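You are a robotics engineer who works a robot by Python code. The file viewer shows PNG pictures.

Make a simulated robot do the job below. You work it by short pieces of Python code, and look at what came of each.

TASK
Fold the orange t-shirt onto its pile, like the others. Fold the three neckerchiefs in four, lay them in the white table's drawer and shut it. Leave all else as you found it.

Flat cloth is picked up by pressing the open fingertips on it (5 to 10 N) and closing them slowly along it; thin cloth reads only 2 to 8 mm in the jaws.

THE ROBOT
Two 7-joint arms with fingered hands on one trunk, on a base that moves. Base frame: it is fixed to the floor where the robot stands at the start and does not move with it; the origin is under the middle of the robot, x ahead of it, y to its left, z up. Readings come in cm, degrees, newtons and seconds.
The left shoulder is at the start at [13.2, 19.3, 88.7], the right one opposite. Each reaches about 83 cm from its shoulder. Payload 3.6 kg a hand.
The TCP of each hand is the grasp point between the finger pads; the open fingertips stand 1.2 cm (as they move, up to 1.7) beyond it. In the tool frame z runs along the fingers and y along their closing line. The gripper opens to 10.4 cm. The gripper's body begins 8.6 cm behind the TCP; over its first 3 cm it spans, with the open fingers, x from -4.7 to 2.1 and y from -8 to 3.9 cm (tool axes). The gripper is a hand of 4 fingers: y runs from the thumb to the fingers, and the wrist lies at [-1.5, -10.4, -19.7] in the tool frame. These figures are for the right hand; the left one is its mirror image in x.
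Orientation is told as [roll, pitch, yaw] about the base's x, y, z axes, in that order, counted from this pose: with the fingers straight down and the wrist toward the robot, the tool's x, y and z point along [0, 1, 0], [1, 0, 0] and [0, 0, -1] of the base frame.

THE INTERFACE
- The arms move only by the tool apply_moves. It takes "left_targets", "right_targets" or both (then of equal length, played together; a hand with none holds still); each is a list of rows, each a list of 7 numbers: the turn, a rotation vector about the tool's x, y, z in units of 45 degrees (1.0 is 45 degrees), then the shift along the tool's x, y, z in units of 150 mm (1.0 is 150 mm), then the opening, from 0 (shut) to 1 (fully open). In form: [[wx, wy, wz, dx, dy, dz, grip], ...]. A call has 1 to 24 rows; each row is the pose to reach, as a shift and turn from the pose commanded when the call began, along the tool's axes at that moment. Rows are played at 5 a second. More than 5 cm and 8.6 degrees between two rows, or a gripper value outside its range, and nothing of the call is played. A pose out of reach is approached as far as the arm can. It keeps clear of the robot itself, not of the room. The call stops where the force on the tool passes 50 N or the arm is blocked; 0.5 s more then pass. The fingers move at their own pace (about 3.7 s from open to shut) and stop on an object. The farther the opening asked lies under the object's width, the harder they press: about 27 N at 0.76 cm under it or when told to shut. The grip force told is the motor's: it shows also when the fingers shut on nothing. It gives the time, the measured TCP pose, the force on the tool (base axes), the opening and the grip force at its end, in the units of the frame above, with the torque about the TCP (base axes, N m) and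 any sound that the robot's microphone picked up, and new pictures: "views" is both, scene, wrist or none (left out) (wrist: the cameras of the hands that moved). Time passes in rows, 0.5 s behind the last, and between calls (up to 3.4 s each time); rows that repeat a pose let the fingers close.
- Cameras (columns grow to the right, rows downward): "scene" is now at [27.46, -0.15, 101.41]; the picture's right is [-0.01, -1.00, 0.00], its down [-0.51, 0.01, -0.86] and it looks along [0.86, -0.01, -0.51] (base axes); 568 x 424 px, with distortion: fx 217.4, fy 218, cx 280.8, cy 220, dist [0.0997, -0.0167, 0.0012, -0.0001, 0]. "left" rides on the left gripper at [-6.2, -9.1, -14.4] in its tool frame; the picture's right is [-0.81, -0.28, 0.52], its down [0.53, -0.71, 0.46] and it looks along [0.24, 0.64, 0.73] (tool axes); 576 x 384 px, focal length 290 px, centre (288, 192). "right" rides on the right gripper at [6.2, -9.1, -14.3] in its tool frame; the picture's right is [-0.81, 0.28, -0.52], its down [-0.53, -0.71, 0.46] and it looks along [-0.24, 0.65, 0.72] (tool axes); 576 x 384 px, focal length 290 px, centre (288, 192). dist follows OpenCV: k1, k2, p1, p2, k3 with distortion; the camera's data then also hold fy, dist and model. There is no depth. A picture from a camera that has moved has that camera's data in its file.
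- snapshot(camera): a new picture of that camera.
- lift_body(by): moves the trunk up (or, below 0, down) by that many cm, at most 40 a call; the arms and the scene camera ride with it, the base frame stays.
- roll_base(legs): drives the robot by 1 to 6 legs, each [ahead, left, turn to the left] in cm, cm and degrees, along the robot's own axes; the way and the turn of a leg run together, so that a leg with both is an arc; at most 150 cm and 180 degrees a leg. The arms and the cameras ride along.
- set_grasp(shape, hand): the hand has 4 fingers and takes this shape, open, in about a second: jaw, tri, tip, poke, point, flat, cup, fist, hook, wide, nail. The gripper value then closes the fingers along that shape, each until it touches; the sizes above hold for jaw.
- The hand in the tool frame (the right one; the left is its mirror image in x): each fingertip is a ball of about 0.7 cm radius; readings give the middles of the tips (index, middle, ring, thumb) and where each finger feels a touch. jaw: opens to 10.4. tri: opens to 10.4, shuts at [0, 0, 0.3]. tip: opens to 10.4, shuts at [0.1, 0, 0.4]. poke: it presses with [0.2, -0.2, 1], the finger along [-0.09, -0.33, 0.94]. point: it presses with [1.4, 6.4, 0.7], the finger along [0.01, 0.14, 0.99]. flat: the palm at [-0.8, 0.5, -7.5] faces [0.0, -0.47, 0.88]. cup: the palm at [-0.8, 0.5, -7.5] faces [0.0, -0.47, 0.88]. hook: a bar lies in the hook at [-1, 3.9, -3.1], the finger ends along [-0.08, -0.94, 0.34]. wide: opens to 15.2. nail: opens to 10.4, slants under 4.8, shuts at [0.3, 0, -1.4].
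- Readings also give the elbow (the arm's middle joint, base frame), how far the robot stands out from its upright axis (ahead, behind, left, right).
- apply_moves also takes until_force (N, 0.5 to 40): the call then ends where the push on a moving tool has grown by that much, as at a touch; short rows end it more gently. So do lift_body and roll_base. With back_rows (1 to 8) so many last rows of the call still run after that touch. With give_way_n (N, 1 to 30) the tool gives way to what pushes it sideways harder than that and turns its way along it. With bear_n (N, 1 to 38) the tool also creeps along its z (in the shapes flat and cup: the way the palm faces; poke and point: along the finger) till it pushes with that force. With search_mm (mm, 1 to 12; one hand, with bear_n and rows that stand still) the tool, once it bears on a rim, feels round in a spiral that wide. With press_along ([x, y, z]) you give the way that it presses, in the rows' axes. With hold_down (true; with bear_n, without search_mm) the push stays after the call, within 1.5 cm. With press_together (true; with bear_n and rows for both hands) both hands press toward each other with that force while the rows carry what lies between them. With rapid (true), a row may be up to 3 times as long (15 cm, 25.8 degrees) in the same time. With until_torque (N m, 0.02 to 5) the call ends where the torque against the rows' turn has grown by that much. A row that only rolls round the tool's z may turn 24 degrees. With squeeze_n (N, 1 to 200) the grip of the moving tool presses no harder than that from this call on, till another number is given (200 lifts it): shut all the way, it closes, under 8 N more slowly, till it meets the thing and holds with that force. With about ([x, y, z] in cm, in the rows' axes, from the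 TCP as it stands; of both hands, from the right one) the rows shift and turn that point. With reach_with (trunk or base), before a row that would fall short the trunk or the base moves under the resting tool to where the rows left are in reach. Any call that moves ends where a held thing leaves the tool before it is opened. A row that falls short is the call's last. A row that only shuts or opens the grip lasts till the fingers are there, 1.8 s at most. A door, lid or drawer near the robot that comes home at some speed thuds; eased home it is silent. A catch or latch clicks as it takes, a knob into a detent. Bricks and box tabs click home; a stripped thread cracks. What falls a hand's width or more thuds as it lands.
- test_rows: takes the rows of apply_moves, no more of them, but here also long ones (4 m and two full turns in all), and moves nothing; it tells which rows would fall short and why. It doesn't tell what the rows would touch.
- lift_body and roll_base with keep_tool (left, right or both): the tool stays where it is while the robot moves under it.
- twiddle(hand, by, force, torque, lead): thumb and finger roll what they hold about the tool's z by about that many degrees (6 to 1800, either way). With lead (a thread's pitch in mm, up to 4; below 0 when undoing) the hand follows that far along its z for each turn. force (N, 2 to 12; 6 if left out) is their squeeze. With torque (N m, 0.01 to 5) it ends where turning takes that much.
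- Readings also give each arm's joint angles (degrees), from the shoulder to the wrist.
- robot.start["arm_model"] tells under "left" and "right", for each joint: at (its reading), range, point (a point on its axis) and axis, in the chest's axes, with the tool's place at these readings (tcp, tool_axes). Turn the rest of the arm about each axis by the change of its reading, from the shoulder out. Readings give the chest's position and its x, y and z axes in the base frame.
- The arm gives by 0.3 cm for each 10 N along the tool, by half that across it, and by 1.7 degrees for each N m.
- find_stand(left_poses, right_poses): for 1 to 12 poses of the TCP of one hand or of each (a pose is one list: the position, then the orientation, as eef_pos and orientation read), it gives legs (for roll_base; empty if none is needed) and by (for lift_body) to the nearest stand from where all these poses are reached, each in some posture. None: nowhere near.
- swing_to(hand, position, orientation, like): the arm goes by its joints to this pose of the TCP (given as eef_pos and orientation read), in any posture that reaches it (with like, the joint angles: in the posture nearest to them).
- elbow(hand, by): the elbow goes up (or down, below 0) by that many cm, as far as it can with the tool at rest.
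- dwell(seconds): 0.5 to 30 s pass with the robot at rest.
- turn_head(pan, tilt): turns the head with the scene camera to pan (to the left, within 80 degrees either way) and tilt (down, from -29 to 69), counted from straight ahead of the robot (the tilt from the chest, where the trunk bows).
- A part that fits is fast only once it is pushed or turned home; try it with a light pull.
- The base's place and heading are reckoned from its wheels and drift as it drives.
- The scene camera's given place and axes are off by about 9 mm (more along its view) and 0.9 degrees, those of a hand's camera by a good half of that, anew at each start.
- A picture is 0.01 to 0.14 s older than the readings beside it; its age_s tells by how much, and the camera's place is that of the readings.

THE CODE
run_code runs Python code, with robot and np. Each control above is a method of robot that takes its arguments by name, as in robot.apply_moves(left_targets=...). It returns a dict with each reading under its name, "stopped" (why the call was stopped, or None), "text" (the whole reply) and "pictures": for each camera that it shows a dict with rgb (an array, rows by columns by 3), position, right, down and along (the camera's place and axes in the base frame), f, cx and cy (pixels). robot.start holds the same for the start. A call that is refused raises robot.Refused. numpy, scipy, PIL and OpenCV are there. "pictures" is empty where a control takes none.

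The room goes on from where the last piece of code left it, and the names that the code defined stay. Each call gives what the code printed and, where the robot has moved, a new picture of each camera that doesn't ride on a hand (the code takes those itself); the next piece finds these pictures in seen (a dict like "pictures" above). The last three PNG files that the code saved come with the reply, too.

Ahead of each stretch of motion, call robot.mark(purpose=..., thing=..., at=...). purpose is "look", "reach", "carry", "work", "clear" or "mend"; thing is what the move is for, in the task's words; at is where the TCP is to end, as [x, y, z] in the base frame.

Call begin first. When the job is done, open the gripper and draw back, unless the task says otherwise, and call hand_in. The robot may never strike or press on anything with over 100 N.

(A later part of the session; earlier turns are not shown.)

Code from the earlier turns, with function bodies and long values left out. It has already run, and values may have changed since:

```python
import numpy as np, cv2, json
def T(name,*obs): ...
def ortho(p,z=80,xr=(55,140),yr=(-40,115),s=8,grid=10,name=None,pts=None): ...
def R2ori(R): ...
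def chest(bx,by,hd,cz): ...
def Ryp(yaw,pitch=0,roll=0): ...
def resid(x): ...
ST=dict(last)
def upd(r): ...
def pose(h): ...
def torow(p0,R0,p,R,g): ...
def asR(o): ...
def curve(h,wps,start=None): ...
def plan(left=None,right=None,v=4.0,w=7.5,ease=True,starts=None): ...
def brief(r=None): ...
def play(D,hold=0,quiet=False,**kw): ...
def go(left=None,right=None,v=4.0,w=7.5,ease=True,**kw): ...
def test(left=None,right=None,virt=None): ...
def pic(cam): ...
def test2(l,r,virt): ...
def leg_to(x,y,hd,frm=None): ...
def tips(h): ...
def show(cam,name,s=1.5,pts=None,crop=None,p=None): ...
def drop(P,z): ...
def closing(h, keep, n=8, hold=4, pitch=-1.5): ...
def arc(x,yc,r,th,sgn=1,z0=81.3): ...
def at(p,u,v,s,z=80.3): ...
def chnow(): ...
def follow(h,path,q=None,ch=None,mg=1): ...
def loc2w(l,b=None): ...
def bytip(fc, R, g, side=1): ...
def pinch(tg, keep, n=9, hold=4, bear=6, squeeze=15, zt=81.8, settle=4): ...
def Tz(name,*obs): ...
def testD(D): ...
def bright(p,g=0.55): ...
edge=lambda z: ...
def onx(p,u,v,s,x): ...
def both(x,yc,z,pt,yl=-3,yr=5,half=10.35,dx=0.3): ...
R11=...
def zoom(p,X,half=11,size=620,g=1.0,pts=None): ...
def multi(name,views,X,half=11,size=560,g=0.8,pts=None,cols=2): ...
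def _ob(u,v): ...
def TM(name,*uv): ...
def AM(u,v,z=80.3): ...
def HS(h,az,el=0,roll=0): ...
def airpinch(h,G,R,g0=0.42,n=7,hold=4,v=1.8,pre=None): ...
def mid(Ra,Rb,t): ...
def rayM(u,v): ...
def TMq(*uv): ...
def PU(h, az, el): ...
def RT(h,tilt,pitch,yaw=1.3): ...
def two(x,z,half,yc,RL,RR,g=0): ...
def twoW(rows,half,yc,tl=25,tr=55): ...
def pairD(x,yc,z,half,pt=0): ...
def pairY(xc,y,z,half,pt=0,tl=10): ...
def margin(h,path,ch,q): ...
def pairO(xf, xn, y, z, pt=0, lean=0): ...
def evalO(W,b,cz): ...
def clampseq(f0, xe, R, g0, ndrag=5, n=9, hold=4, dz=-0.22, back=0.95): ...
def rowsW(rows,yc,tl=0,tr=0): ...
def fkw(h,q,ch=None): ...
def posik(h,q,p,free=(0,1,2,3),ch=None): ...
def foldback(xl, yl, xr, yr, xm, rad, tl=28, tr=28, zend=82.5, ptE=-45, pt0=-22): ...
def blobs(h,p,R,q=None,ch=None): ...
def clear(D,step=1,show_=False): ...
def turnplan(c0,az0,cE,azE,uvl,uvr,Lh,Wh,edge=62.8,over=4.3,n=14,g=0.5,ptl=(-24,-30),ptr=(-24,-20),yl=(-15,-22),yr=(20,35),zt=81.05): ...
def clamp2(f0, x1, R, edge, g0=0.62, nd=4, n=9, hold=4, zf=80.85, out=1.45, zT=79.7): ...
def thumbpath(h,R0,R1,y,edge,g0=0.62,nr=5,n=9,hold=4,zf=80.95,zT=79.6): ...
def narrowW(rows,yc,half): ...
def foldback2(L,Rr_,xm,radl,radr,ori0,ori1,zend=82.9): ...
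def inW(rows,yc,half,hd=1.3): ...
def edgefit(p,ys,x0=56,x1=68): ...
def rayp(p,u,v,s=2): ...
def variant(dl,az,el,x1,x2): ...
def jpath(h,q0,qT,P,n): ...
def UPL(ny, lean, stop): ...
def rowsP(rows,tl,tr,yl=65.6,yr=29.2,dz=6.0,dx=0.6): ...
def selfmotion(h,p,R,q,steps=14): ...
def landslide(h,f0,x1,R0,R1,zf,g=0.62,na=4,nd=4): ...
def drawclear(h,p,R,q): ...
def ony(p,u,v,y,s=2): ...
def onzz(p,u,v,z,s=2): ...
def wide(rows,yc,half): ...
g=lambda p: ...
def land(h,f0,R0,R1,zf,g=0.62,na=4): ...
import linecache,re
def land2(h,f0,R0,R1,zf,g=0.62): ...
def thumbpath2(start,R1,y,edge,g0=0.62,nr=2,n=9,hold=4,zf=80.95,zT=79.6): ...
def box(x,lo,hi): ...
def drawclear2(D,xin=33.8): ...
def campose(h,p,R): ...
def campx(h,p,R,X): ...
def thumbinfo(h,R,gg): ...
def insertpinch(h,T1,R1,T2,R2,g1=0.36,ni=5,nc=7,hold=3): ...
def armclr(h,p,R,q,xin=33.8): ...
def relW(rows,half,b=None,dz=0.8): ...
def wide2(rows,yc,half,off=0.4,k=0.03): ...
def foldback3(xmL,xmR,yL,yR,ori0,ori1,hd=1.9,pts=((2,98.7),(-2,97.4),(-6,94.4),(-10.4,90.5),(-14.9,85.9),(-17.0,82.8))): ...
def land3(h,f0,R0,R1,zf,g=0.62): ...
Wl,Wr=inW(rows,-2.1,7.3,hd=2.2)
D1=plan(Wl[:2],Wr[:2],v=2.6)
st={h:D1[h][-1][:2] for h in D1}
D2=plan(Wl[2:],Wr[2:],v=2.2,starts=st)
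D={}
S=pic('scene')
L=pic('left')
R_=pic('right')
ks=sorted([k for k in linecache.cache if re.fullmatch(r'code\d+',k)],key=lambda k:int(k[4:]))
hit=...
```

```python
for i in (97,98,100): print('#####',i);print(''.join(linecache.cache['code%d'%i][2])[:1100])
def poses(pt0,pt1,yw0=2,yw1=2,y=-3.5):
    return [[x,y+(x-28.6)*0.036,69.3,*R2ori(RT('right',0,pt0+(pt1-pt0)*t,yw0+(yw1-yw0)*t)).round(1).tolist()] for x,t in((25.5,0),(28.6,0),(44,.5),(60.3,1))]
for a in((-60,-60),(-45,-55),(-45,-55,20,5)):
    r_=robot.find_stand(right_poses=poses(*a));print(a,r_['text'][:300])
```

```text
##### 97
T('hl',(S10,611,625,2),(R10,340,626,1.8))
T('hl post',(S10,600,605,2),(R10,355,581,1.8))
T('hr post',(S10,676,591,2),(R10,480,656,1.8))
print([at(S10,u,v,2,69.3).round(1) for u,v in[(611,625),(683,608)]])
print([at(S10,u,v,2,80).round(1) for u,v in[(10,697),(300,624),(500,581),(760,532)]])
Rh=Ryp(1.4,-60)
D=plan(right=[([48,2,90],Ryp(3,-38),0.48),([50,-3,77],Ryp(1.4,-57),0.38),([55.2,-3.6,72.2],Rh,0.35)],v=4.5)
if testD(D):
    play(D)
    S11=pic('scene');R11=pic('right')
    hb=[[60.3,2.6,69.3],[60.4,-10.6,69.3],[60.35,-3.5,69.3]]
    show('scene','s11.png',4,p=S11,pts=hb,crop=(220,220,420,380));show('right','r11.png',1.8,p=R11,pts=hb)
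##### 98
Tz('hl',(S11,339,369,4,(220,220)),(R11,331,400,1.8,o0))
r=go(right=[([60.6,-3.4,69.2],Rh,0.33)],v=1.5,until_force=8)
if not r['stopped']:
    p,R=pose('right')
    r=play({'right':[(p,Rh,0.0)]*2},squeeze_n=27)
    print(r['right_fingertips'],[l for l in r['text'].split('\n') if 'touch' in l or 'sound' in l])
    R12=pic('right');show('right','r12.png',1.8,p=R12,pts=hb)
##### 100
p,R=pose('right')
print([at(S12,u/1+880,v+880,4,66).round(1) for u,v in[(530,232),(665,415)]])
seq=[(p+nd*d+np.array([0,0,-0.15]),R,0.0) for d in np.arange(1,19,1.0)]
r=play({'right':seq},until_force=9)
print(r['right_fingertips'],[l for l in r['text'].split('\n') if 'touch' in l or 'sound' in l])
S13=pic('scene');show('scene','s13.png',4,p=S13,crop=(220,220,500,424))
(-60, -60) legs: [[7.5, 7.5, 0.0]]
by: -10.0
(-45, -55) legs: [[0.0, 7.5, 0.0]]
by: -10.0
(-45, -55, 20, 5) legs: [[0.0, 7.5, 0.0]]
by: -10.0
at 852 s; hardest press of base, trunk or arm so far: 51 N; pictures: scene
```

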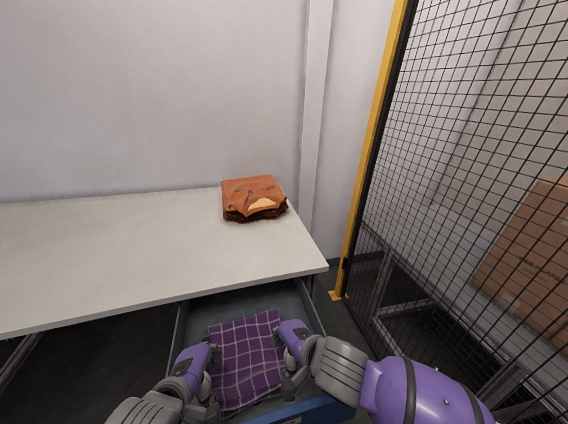

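```python
b=ST['robot x, y, heading'];a=np.radians(b[2])
def rel(u,v,z): return np.array([b[0]+u*np.cos(a)-v*np.sin(a),b[1]+u*np.sin(a)+v*np.cos(a),z])
Wl=[([42.8,5.8,83],RT('left',12,-12,0),0.45),(rel(44,19,89),RT('left',5,-35,b[2]-3),0.45)]
Wr=[([43.3,-10.5,83],RT('right',12,-12,3),0.45),(rel(38,-25,89),RT('right',2,-45,b[2]+1),0.38)]
follow('left',Wl);follow('right',Wr)
D=plan(Wl,Wr,v=3.6);drawclear2(D,33.7)
if testD(D):
    robot.mark(purpose='reach',thing="white table's drawer handle",at=[28.6,-3.5,69.3])
    r=play(D,quiet=True)
    S41=pic('scene');ortho(g(S41),68,(30,70),(-28,22),18,5,'a.png')
    r=upd(robot.roll_base(legs=[leg_to(-3,21,1.5)]));brief(r)
    S=pic('scene');R_=pic('right');show('right','b.png',1.6,p=g(R_))
```

```text
l [42.8  5.8 83. ] [ 23.  12. -20. 133.  -3. -75.  32.] e0.0 elb [ 6. 24. 86.]
l [42.55 15.81 89.  ] [  4.  30.  -3. 142.   0. -44.  31.] e0.0 elb [-1. 34. 91.]
r [ 43.3 -10.5  83. ] [ 48.  42. -49. 128.  10. -67.  61.] e0.0 elb [ 13. -40.  94.]
r [ 33.65 -27.69  89.  ] [ -8.  81. -27. 143. -64. -64. 116.] e0.0 elb [ -0. -50. 110.]
left [[3.0, 5.5, 26.1, 13.7], [7.1, 9.5, 28.2, 14.8], [9.4, 11.6, 31.7, 16.5], [10.6, 11.9, 35.3, 17.8], [10.9, 12.1, 38.4, 18.6], [10.8, 12.1, 39.0, 18.7]] [  4.  30.  -3. 140.   1. -40.  30.]
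right [[3.5, 21.7, 9.6, 12.7], [7.4, 24.7, 11.9, 14.2], [8.6, 29.7, 12.4, 18.0], [8.9, 34.6, 11.5, 22.4], [9.1, 39.0, 12.0, 26.4], [9.4, 40.1, 12.5, 27.4]] [-13.  77. -21. 140. -69. -59. 118.]
['right hand would fall short: row 7, 8, 9 (row 7: joint 4 at its end (1 is at the shoulder); short by 1.2 cm and 2.0 degrees; another posture of the arm reaches the last pose; with reach_with the robot looks for a place from which the rows are in reach)']
at 852 s; hardest press of base, trunk or arm so far: 51 N; pictures: scene
```

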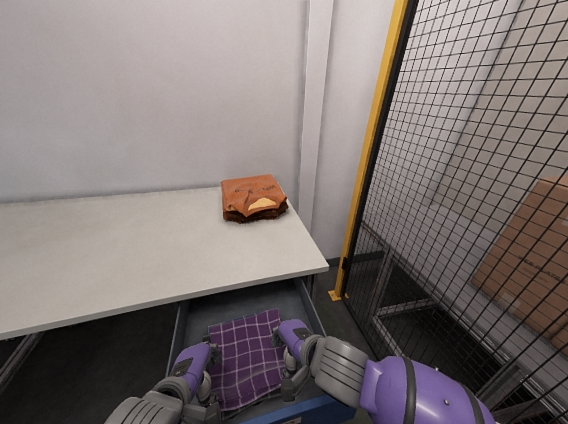

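```python
Wl=[([42.8,5.8,83],RT('left',12,-12,0),0.45),(rel(46,19,87.5),RT('left',5,-33,b[2]-3),0.45)]
Wr=[([43.3,-10.5,83],RT('right',12,-12,3),0.45),(rel(44,-24,86),RT('right',3,-36,b[2]+1),0.38)]
q=follow('right',Wr)
chN=chest(-3,21,1.5,117.9);Rh=Ryp(2,-60)
Wh=[([32,-3.5,83.5],Ryp(2,-46),0.36),([25.5,-3.5,78],Ryp(2,-56),0.35),([24.8,-3.6,71.8],Rh,0.35),([28.8,-3.5,69.2],Rh,0.33),([45,-2.9,69.2],Rh,0),([60.3,-2.4,69.2],Rh,0)]
follow('right',Wh,q,chN)
D=plan(Wl,Wr,v=3.6);drawclear2(D,33.7)
if testD(D):
    robot.mark(purpose='reach',thing="white table's drawer handle",at=[28.6,-3.5,69.3])
    r=play(D,quiet=True)
    S41=pic('scene');ortho(g(S41),68,(30,70),(-28,22),18,5,'a.png')
    r=upd(robot.roll_base(legs=[leg_to(-3,21,1.5)]));brief(r)
    S=pic('scene');R_=pic('right');show('right','b.png',1.6,p=g(R_))
```

```text
r [ 43.3 -10.5  83. ] [ 48.  42. -49. 128.  10. -67.  61.] e0.0 elb [ 13. -40.  94.]
r [ 39.7  -27.09  86.  ] [ 12.  70. -29. 136. -37. -49.  96.] e0.0 elb [  1. -49. 105.]
r [32.  -3.5 83.5] [-14.  68. -29. 134. -79. -61. 118.] e0.0 elb [ -1. -27. 106.]
r [25.5 -3.5 78. ] [ -16.   55.  -37.  115. -109.  -70.  136.] e0.0 elb [ -6. -23. 102.]
r [24.8 -3.6 71.8] [  -7.   45.  -42.   94. -119.  -74.  147.] e0.0 elb [ -7. -19.  97.]
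r [28.8 -3.5 69.2] [   0.   41.  -42.   87. -119.  -70.  151.] e0.0 elb [ -4. -17.  94.]
r [45.  -2.9 69.2] [  22.   35.  -41.   76. -115.  -54.  152.] e0.0 elb [  4. -15.  90.]
r [60.3 -2.4 69.2] [  50.   23.  -48.   43. -120.  -48.  167.] e0.0 elb [18. -8. 90.]
left [[2.9, 5.5, 26.1, 13.7], [6.9, 9.3, 28.1, 14.7], [9.3, 10.9, 32.1, 15.7], [10.4, 10.7, 36.0, 16.1], [10.7, 10.7, 38.0, 16.1], [10.7, 10.7, 38.0, 16.1]] [  9.  30.  -5. 137.   2. -45.  30.]
right [[3.4, 21.7, 9.6, 12.7], [7.3, 24.5, 11.9, 14.2], [7.8, 30.1, 10.8, 16.5], [7.4, 34.3, 9.1, 18.6], [7.1, 37.6, 9.5, 20.0], [7.1, 37.6, 9.5, 20.0]] [ 13.  70. -30. 136. -37. -50.  96.]
['every row is in reach']
t 857.1 stop: None base [-2.79, 20.33, 1.6] chest [2.53, 20.81, 117.84]
  l [42.38, 41.07, 87.51] [-4.9, -33.2, -1.7] F [-0.9, -0.9, 0.9] w 4.56 0.0 q [9.3, 30.0, -5.1, 137.3, 2.1, -44.7, 30.3]
  r [41.5, -1.95, 86.06] [2.8, -36.0, 2.7] F [1.3, -0.4, -0.2] w 4.02 0.2 q [14.5, 71.3, -32.3, 136.3, -37.4, -50.7, 97.5]
   > hardest press of base, trunk or arm so far: 51 N
   > stops so far: 1
at 857 s; hardest press of base, trunk or arm so far: 51 N; pictures: scene, a.png, b.png
```

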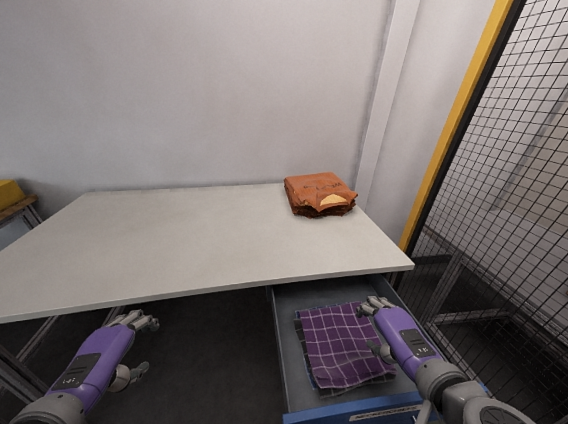

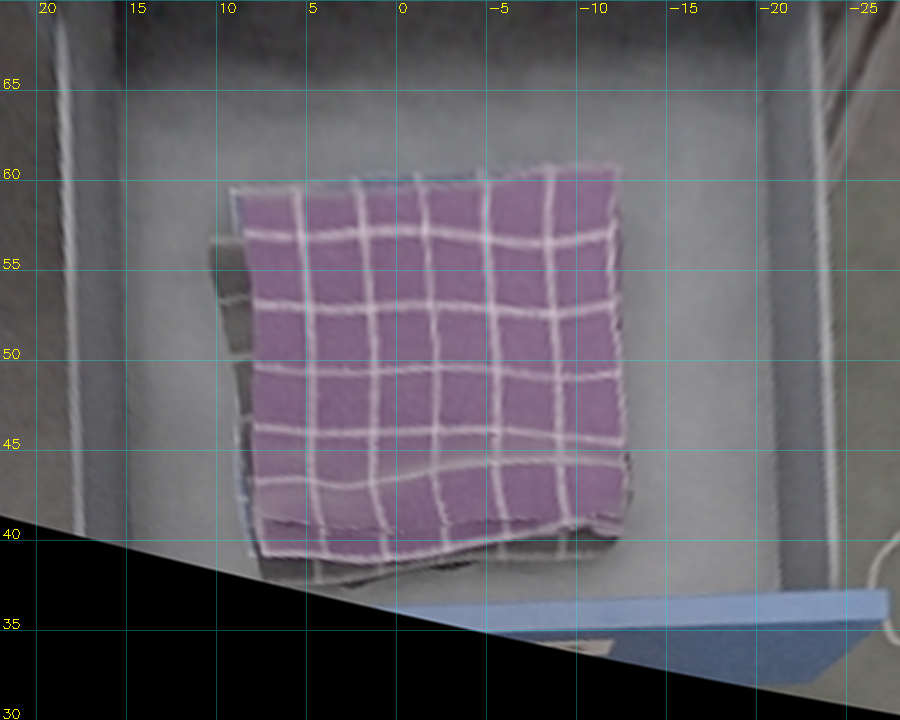

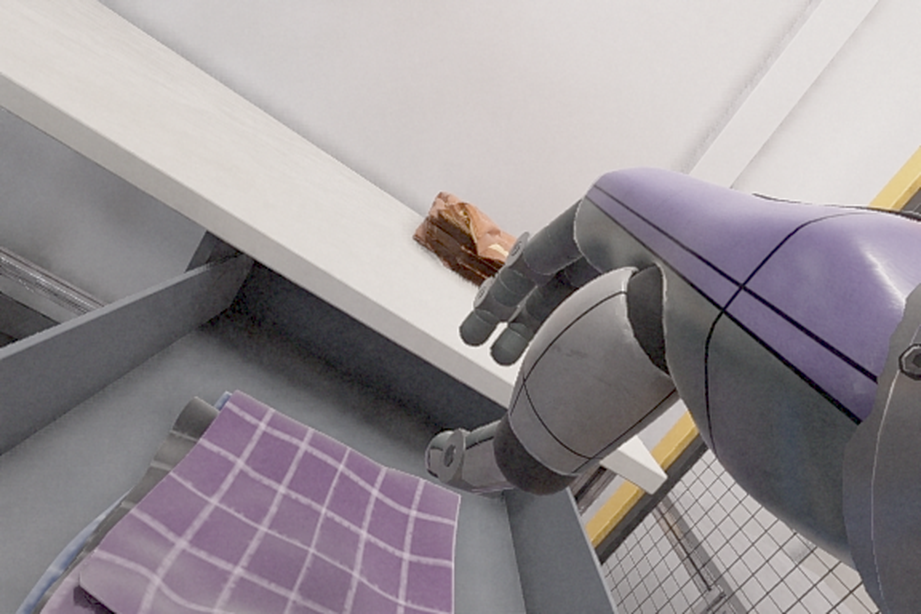

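```python
ortho(g(S),77,(22,50),(-30,22),18,5,'a.png');print(edgefit(S,[25,20,10,0,-10,-20],x0=60))
print('panel top inner',at(S,284,414,1,77).round(1),at(S,416,393,1,77).round(1),'outer',at(S,284,422,1,77).round(1),at(S,416,400,1,77).round(1))
Wh=[([32,-2.8,83.5],Ryp(2,-46),0.36),([25.5,-3,78],Ryp(2,-56),0.35),([23.8,-3.1,72.2],Rh,0.35)]
D=plan(right=Wh,v=3.6)
q=np.array(ST['right_joint angles']);out=[]
for p,R0,gg in D['right']:
    B=blobs('right',p,R0)[0];out.append([round(float(min(box(x,lo,hi)-r_ for x,r_ in B)),1) for lo,hi in(((31.8,-28,62),(33.8,16,77)),((27.8,-12,68.6),(32,4,70)))])
print(out);ok=testD(D)
```

```text
[(25, np.float64(62.05)), (20, np.float64(62.2)), (10, np.float64(62.55)), (0, np.float64(62.95)), (-10, np.float64(63.25)), (-20, np.float64(63.65))]
panel top inner [32.8 16.5 77. ] [33.5 -9.8 77. ] outer [31.8 16.7 77. ] [32.4 -9.  77. ]
[[6.7, 13.9], [5.3, 12.3], [4.2, 10.9], [4.7, 9.1], [4.5, 7.4], [3.9, 6.0], [4.0, 5.2], [4.3, 3.7]]
['every row is in reach']
at 857 s; hardest press of base, trunk or arm so far: 51 N; pictures: scene, a.png
```

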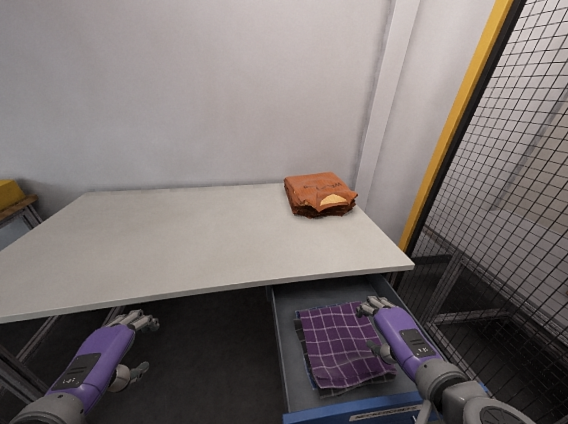

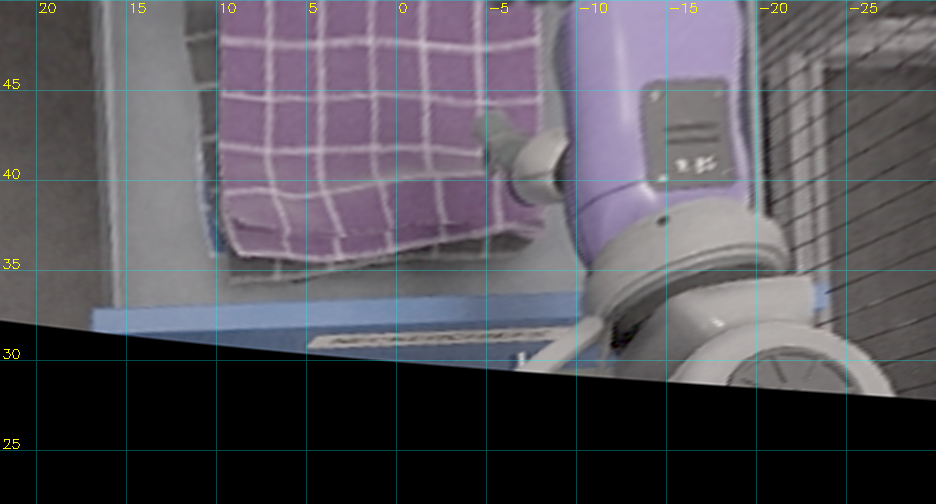

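```python
r=play(D)
R_=pic('right');hb=[[28.3,3.0,69.3],[28.8,-10.2,69.3],[28.55,-3.5,69.3],[31.75,3.0,69.3]]
show('right','b.png',2,p=g(R_),pts=hb)
show('right','c.png',2,p=g(R11),pts=[[60.3,2.6,69.3],[60.4,-10.6,69.3],[60.35,-3.5,69.3],[63.7,2.6,69.3]])
```

```text
t 859.8 stop: None base [-2.79, 20.37, 1.6] chest [2.52, 20.89, 117.78]
  l [42.38, 41.14, 87.51] [-4.9, -33.2, -1.7] F [-0.9, -0.8, 1.0] w 4.56 0.1 q [9.3, 30.1, -5.1, 137.4, 2.2, -44.8, 30.3]
  r [23.76, -3.08, 72.21] [-0.2, -60.1, 2.2] F [1.6, -0.6, -0.7] w 3.63 0.0 q [-5.6, 47.5, -47.9, 96.0, -115.8, -78.5, 144.1]
   > right joints allow a turn about the tool's z of: [60.0, -110.0]
   > hardest press of base, trunk or arm so far: 51 N
   > stops so far: 1
at 860 s; hardest press of base, trunk or arm so far: 51 N; pictures: scene, b.png, c.png
```

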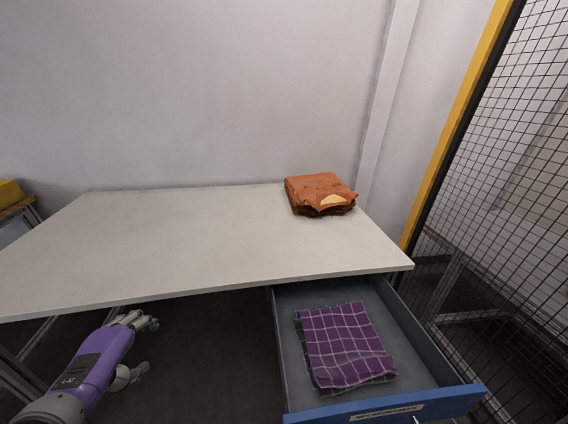

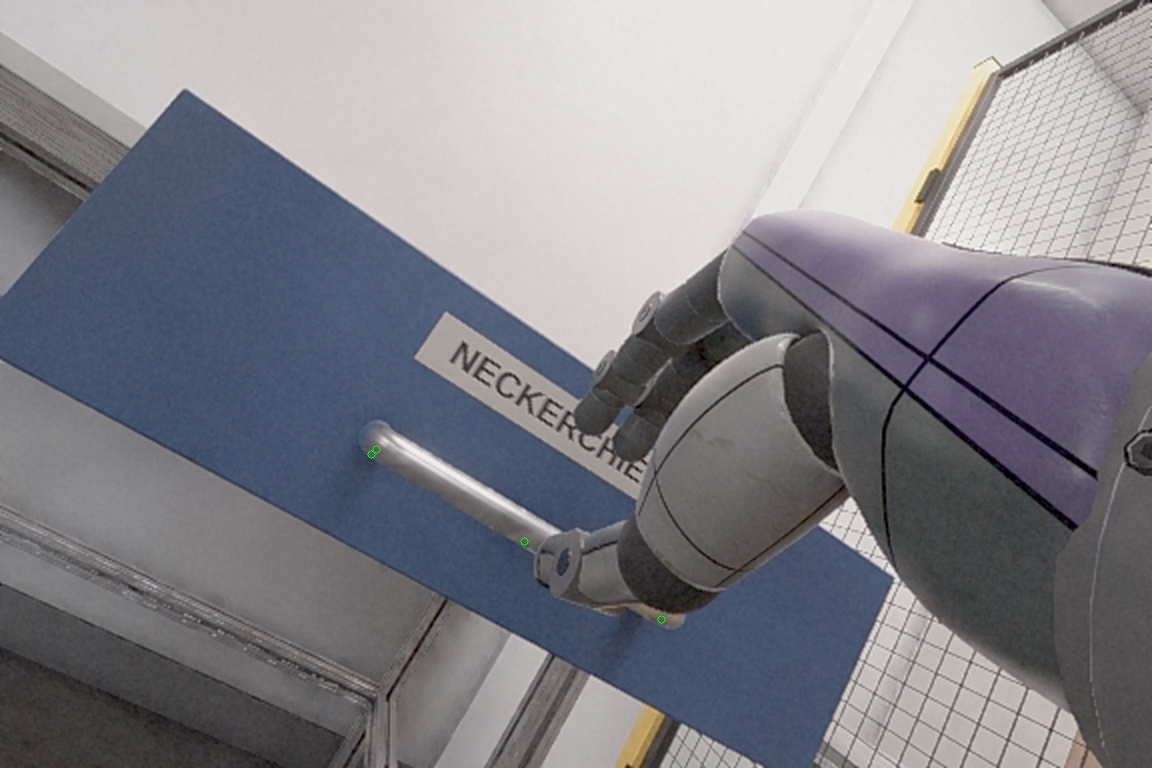

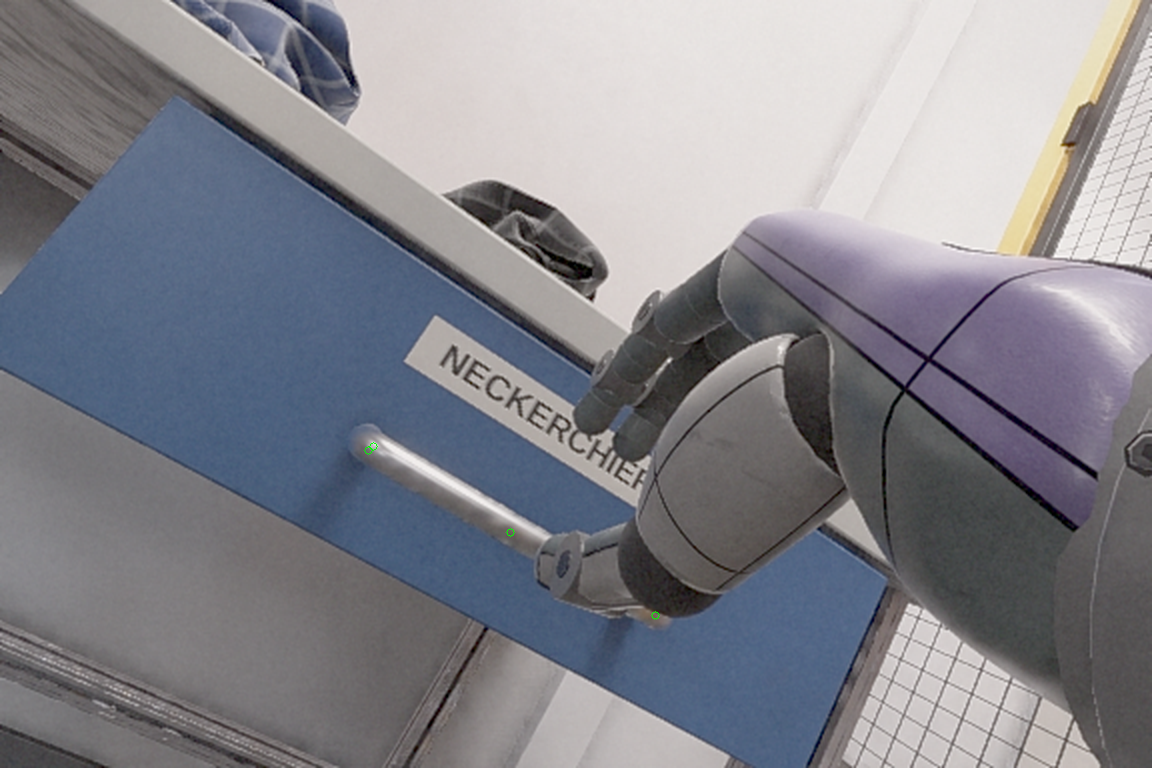

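```python
r=go(right=[([28.8,-3.2,69.4],Rh,0.33)],v=1.6,until_force=8,quiet=True);print(r['stopped'],r['right_force'])
if not r['stopped']:
    p,R0=pose('right');r=play({'right':[(p,Rh,0.0)]*2},squeeze_n=18);print(tips('right').round(1))
    if 0.5<r['right_width']<2.0:
        robot.mark(purpose='work',thing="white table's drawer (push shut)",at=[59.9,-2.1,69.4])
        p,R0=pose('right');p_h2=p.copy();nd=np.array([np.cos(np.radians(2.04)),np.sin(np.radians(2.04)),0])
        seq=[(p+nd*d,Rh,0.0) for d in (0.4,1.2,2.5,4.2,6.2,8.3,10.5,12.7,14.9,17.1,19.3,21.3,23.1,24.7,26,27,27.6)]
        r=play({'right':seq},give_way_n=8)
        R_=pic('right');show('right','b.png',1.6,p=g(R_))
```

```text
None [2.0, -0.9, -0.8]
t 863.3 stop: None base [-2.79, 20.37, 1.6] chest [2.52, 20.89, 117.78]
  l [42.38, 41.14, 87.51] [-4.9, -33.2, -1.7] F [-0.9, -0.7, 0.9] w 4.56 0.0 q [9.3, 30.1, -5.1, 137.4, 2.2, -44.8, 30.3]
  r [28.77, -3.19, 69.45] [-0.2, -60.0, 2.2] F [1.8, -0.9, -0.7] w 1.68 0.1 q [2.7, 43.6, -47.7, 88.2, -114.8, -73.4, 147.7]
   > right joints allow a turn about the tool's z of: [90.0, -170.0]
   > hardest press of base, trunk or arm so far: 51 N
   > stops so far: 1
[[29.9 -2.5 70.7]
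 [29.8 -4.3 70.5]
 [29.7 -5.9 70.8]
 [28.2 -3.2 67.8]]
t 867.2 stop: None base [-2.79, 20.37, 1.6] chest [2.53, 20.89, 117.78]
  l [42.38, 41.14, 87.51] [-4.9, -33.2, -1.6] F [-0.9, -0.8, 1.0] w 4.56 0.0 q [9.3, 30.1, -5.1, 137.4, 2.2, -44.8, 30.3]
  r [56.36, -2.22, 68.51] [0.9, -60.1, 1.1] F [-1.2, 0.4, -0.4] w 0.0 18.4 q [43.3, 27.8, -50.2, 53.7, -113.1, -51.3, 160.1]
   > right_touch: [-, -, -, [0.08, -1.04, -2.74]]
   > right joints allow a turn about the tool's z of: [310.0, -150.0]
   > hardest press of base, trunk or arm so far: 51 N
   > stops so far: 1
at 867 s; hardest press of base, trunk or arm so far: 51 N; pictures: scene, b.png
```

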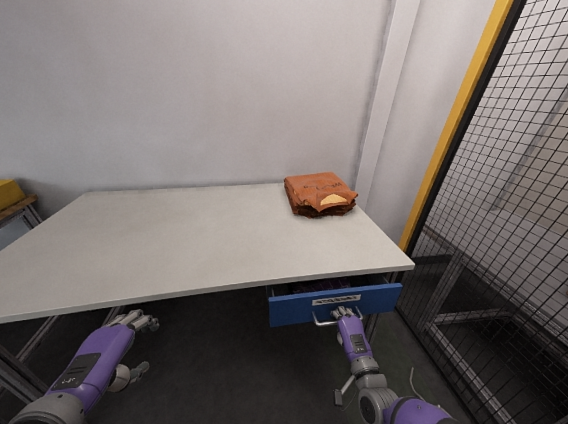

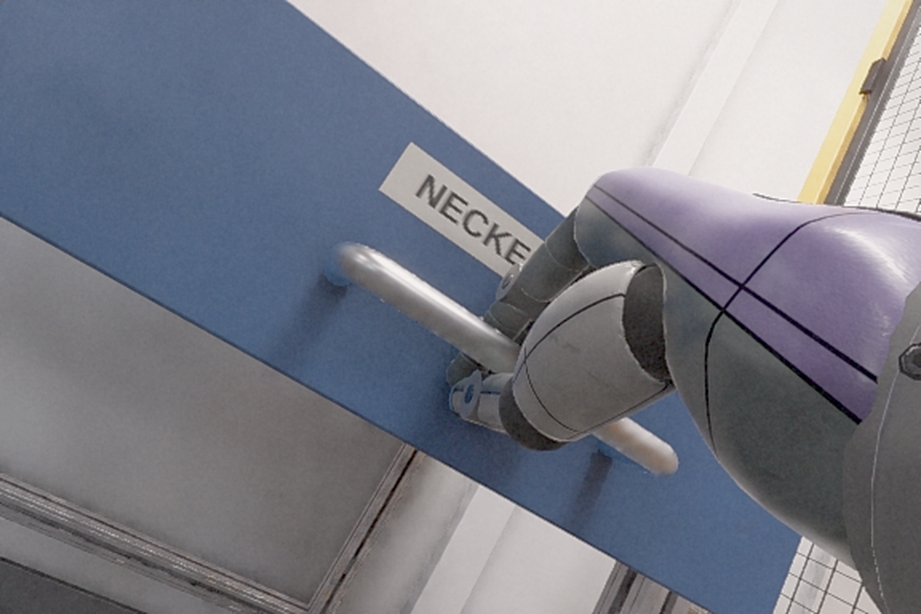

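```python
p,R0=pose('right')
seq=[(p+nd*d,R0,0.0) for d in (0.4,0.9,1.4,1.9,2.4,2.9,3.4,3.8,4.2,4.5,4.8,5.1,5.35,5.6,5.85,6.1,6.35,6.6,6.85,7.1,7.35)]
r=play({'right':seq},until_force=9)
print([l for l in r['text'].split('\n') if 'touch' in l or 'sound' in l or 'heard' in l],(pose('right')[0]-p).round(2))
S=pic('scene');R_=pic('right');show('right','b.png',1.6,p=g(R_));show('scene','a.png',5,p=g(S),crop=(240,240,440,370))
```

```text
!! ended early; err 1.4970025815804402
t 871.5 stop: stopped in row 18 (right hand): the force on the tool changed by as much as was asked; the commanded pose now lies on the row's line, as far along as the tool got base [-2.77, 20.37, 1.6] chest [2.49, 20.91, 117.86]
  l [42.36, 41.17, 87.51] [-4.9, -33.2, -1.6] F [-0.8, -0.7, 1.0] w 4.56 0.1 q [9.3, 30.0, -5.1, 137.3, 2.1, -44.6, 30.3]
  r [62.21, -1.95, 68.44] [0.9, -59.9, 1.3] F [-2.9, 0.3, -0.8] w 0.0 18.7 q [57.2, 19.2, -59.9, 29.6, -113.8, -53.6, 172.2]
   > right_touch: [-, -, -, [-0.01, -1.0, -2.78]]
   > right joints allow a turn about the tool's z of: [310.0, -140.0]
   > heard: thud
   > hardest press of base, trunk or arm so far: 51 N
   > stops so far: 1
   > stopped in row 18 (right hand): the force on the tool changed by as much as was asked; the commanded pose now lies on the row's line, as far along as the tool got
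['right_touch: [-, -, -, [-0.01, -1.0, -2.78]]', 'heard: thud'] [ 5.85  0.27 -0.07]
at 872 s; hardest press of base, trunk or arm so far: 51 N; pictures: scene, b.png, a.png
```

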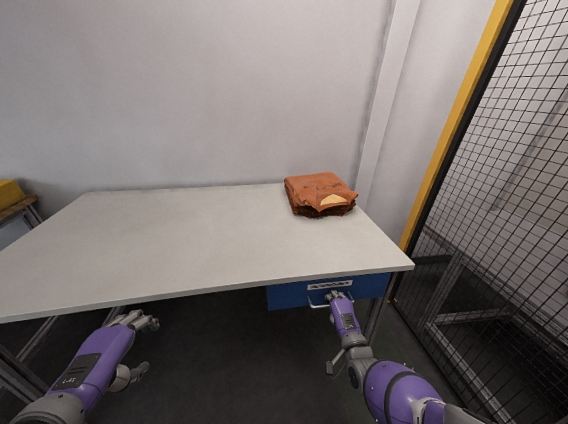

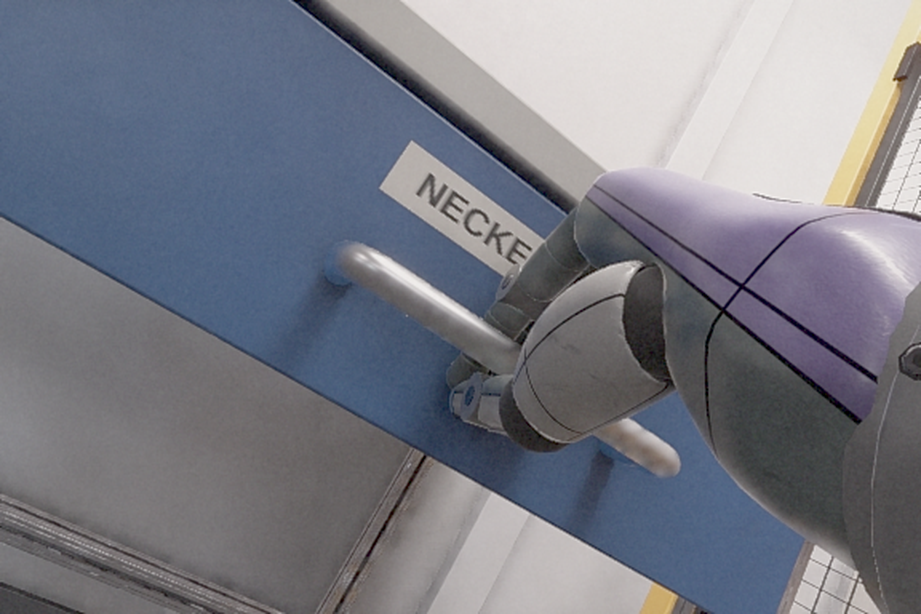

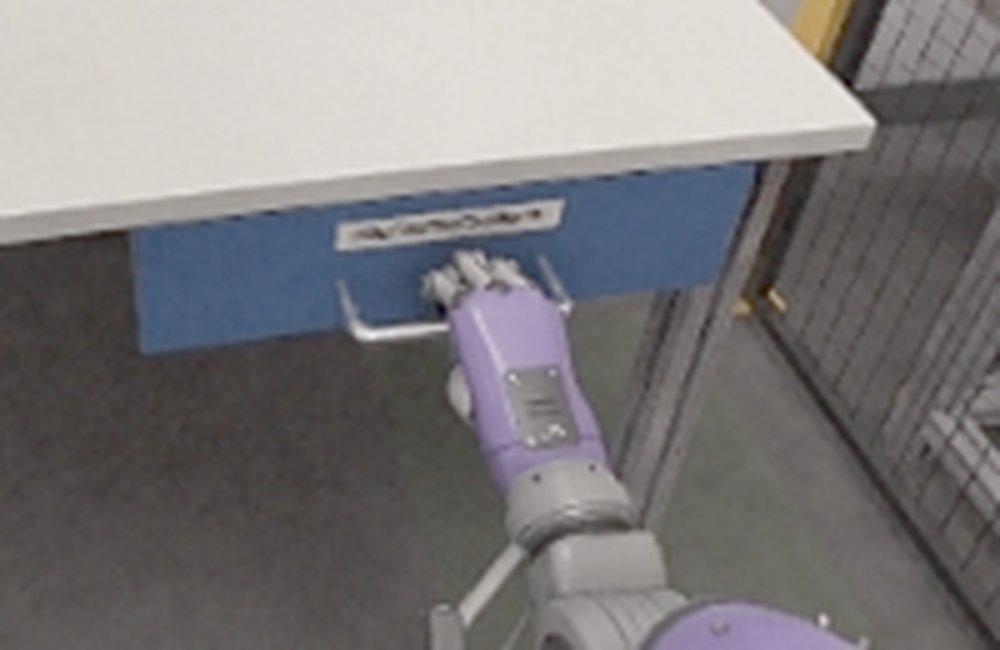

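```python
robot.mark(purpose='clear',thing="white table's drawer handle",at=[44,-2,82])
p,R0=pose('right');z=R0[:,2]
seq=[(p-z*d,R0,gg) for d,gg in((0.3,0.1),(0.55,0.16),(0.8,0.22),(1.0,0.28),(1.15,0.34),(1.3,0.38),(1.4,0.38),(1.5,0.38))]
r=play({'right':seq},quiet=True);print(r['right_width'],r['right_force'],[l for l in r['text'].split('\n') if 'touch' in l or 'heard' in l])
if r['right_width']>3:
    pl,Rl=pose('left')
    D=plan(right=[(p-z*7,R0,0.4),([50,-2,77],Ryp(2,-52),0.7),([44,-2,83],Ryp(2,-42),0.95)],v=2.8)
    D['right']+=[(D['right'][-1][0],D['right'][-1][1],1.0)]*2
    D['left']=[(pl,Rl,min(1,0.45+0.055*(i+1))) for i in range(len(D['right']))]
    if testD(D):
        r=play(D)
        S=pic('scene');R_=pic('right');L=pic('left')
        show('scene','a.png',5,p=g(S),crop=(240,160,440,370));show('right','b.png',1.6,p=g(R_))
```

```text
4.42 [-7.1, -0.2, -1.8] ['right_touch: [[0.98, 3.04, 1.13], [-0.95, 3.48, 0.9], -, -]']
['every row is in reach']
t 877.1 stop: None base [-2.79, 20.37, 1.6] chest [2.51, 20.89, 117.84]
  l [42.39, 41.15, 87.54] [-4.9, -33.2, -1.7] F [-1.0, -0.7, 0.8] w 9.93 0.0 q [9.3, 30.1, -5.1, 137.3, 2.2, -44.7, 30.3]
  r [44.37, -1.94, 83.1] [0.0, -41.8, 1.9] F [1.6, -0.6, -0.6] w 9.83 0.1 q [20.6, 61.9, -39.2, 125.8, -49.6, -50.1, 100.1]
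   > left_mean force: [-1.01, -0.7, 0.88]
   > right_mean force: [1.61, -0.47, -0.58]
   > left joints allow a turn about the tool's z of: [50.0, -30.0]
   > right joints allow a turn about the tool's z of: [160.0, -70.0]
   > hardest press of base, trunk or arm so far: 51 N
   > stops so far: 1
at 877 s; hardest press of base, trunk or arm so far: 51 N; pictures: scene, a.png, b.png
```

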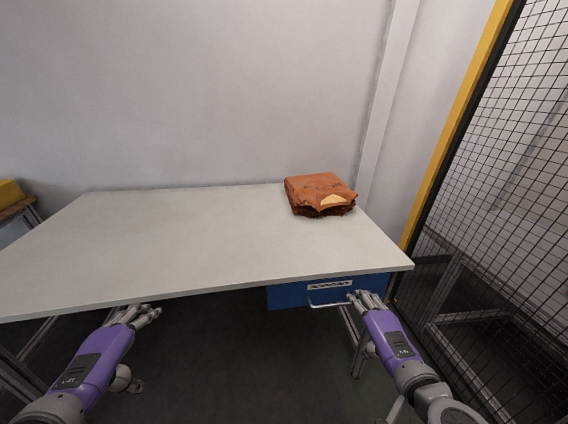

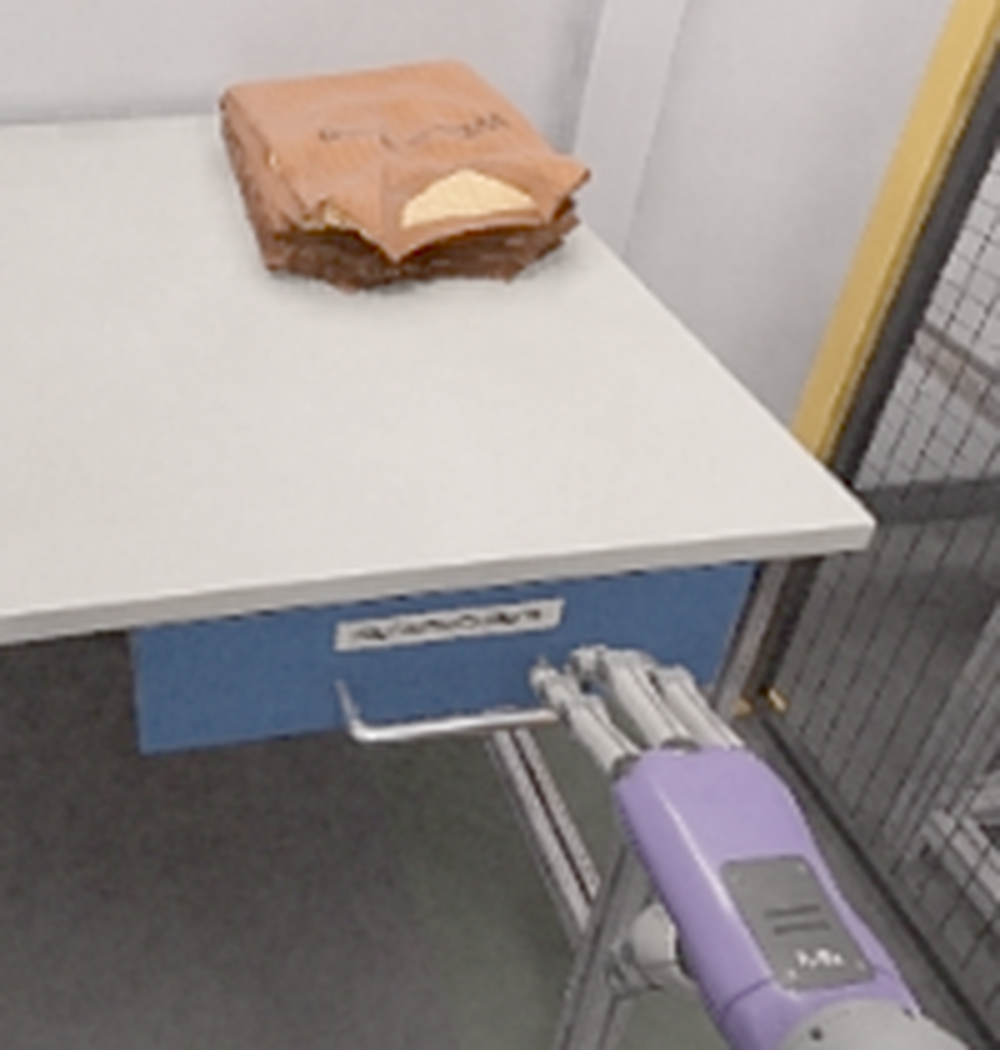

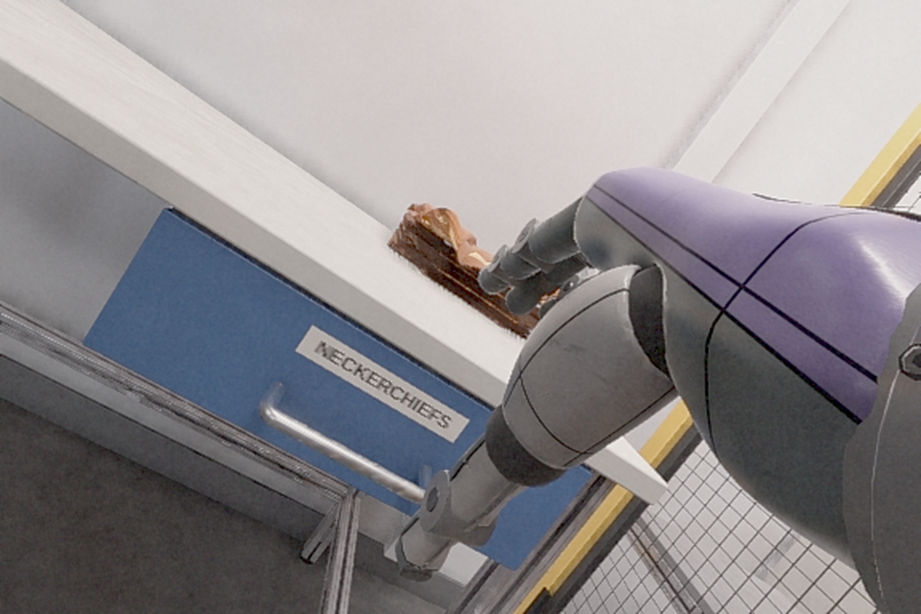

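Request:
hand_in()

```text
Handed in.
```

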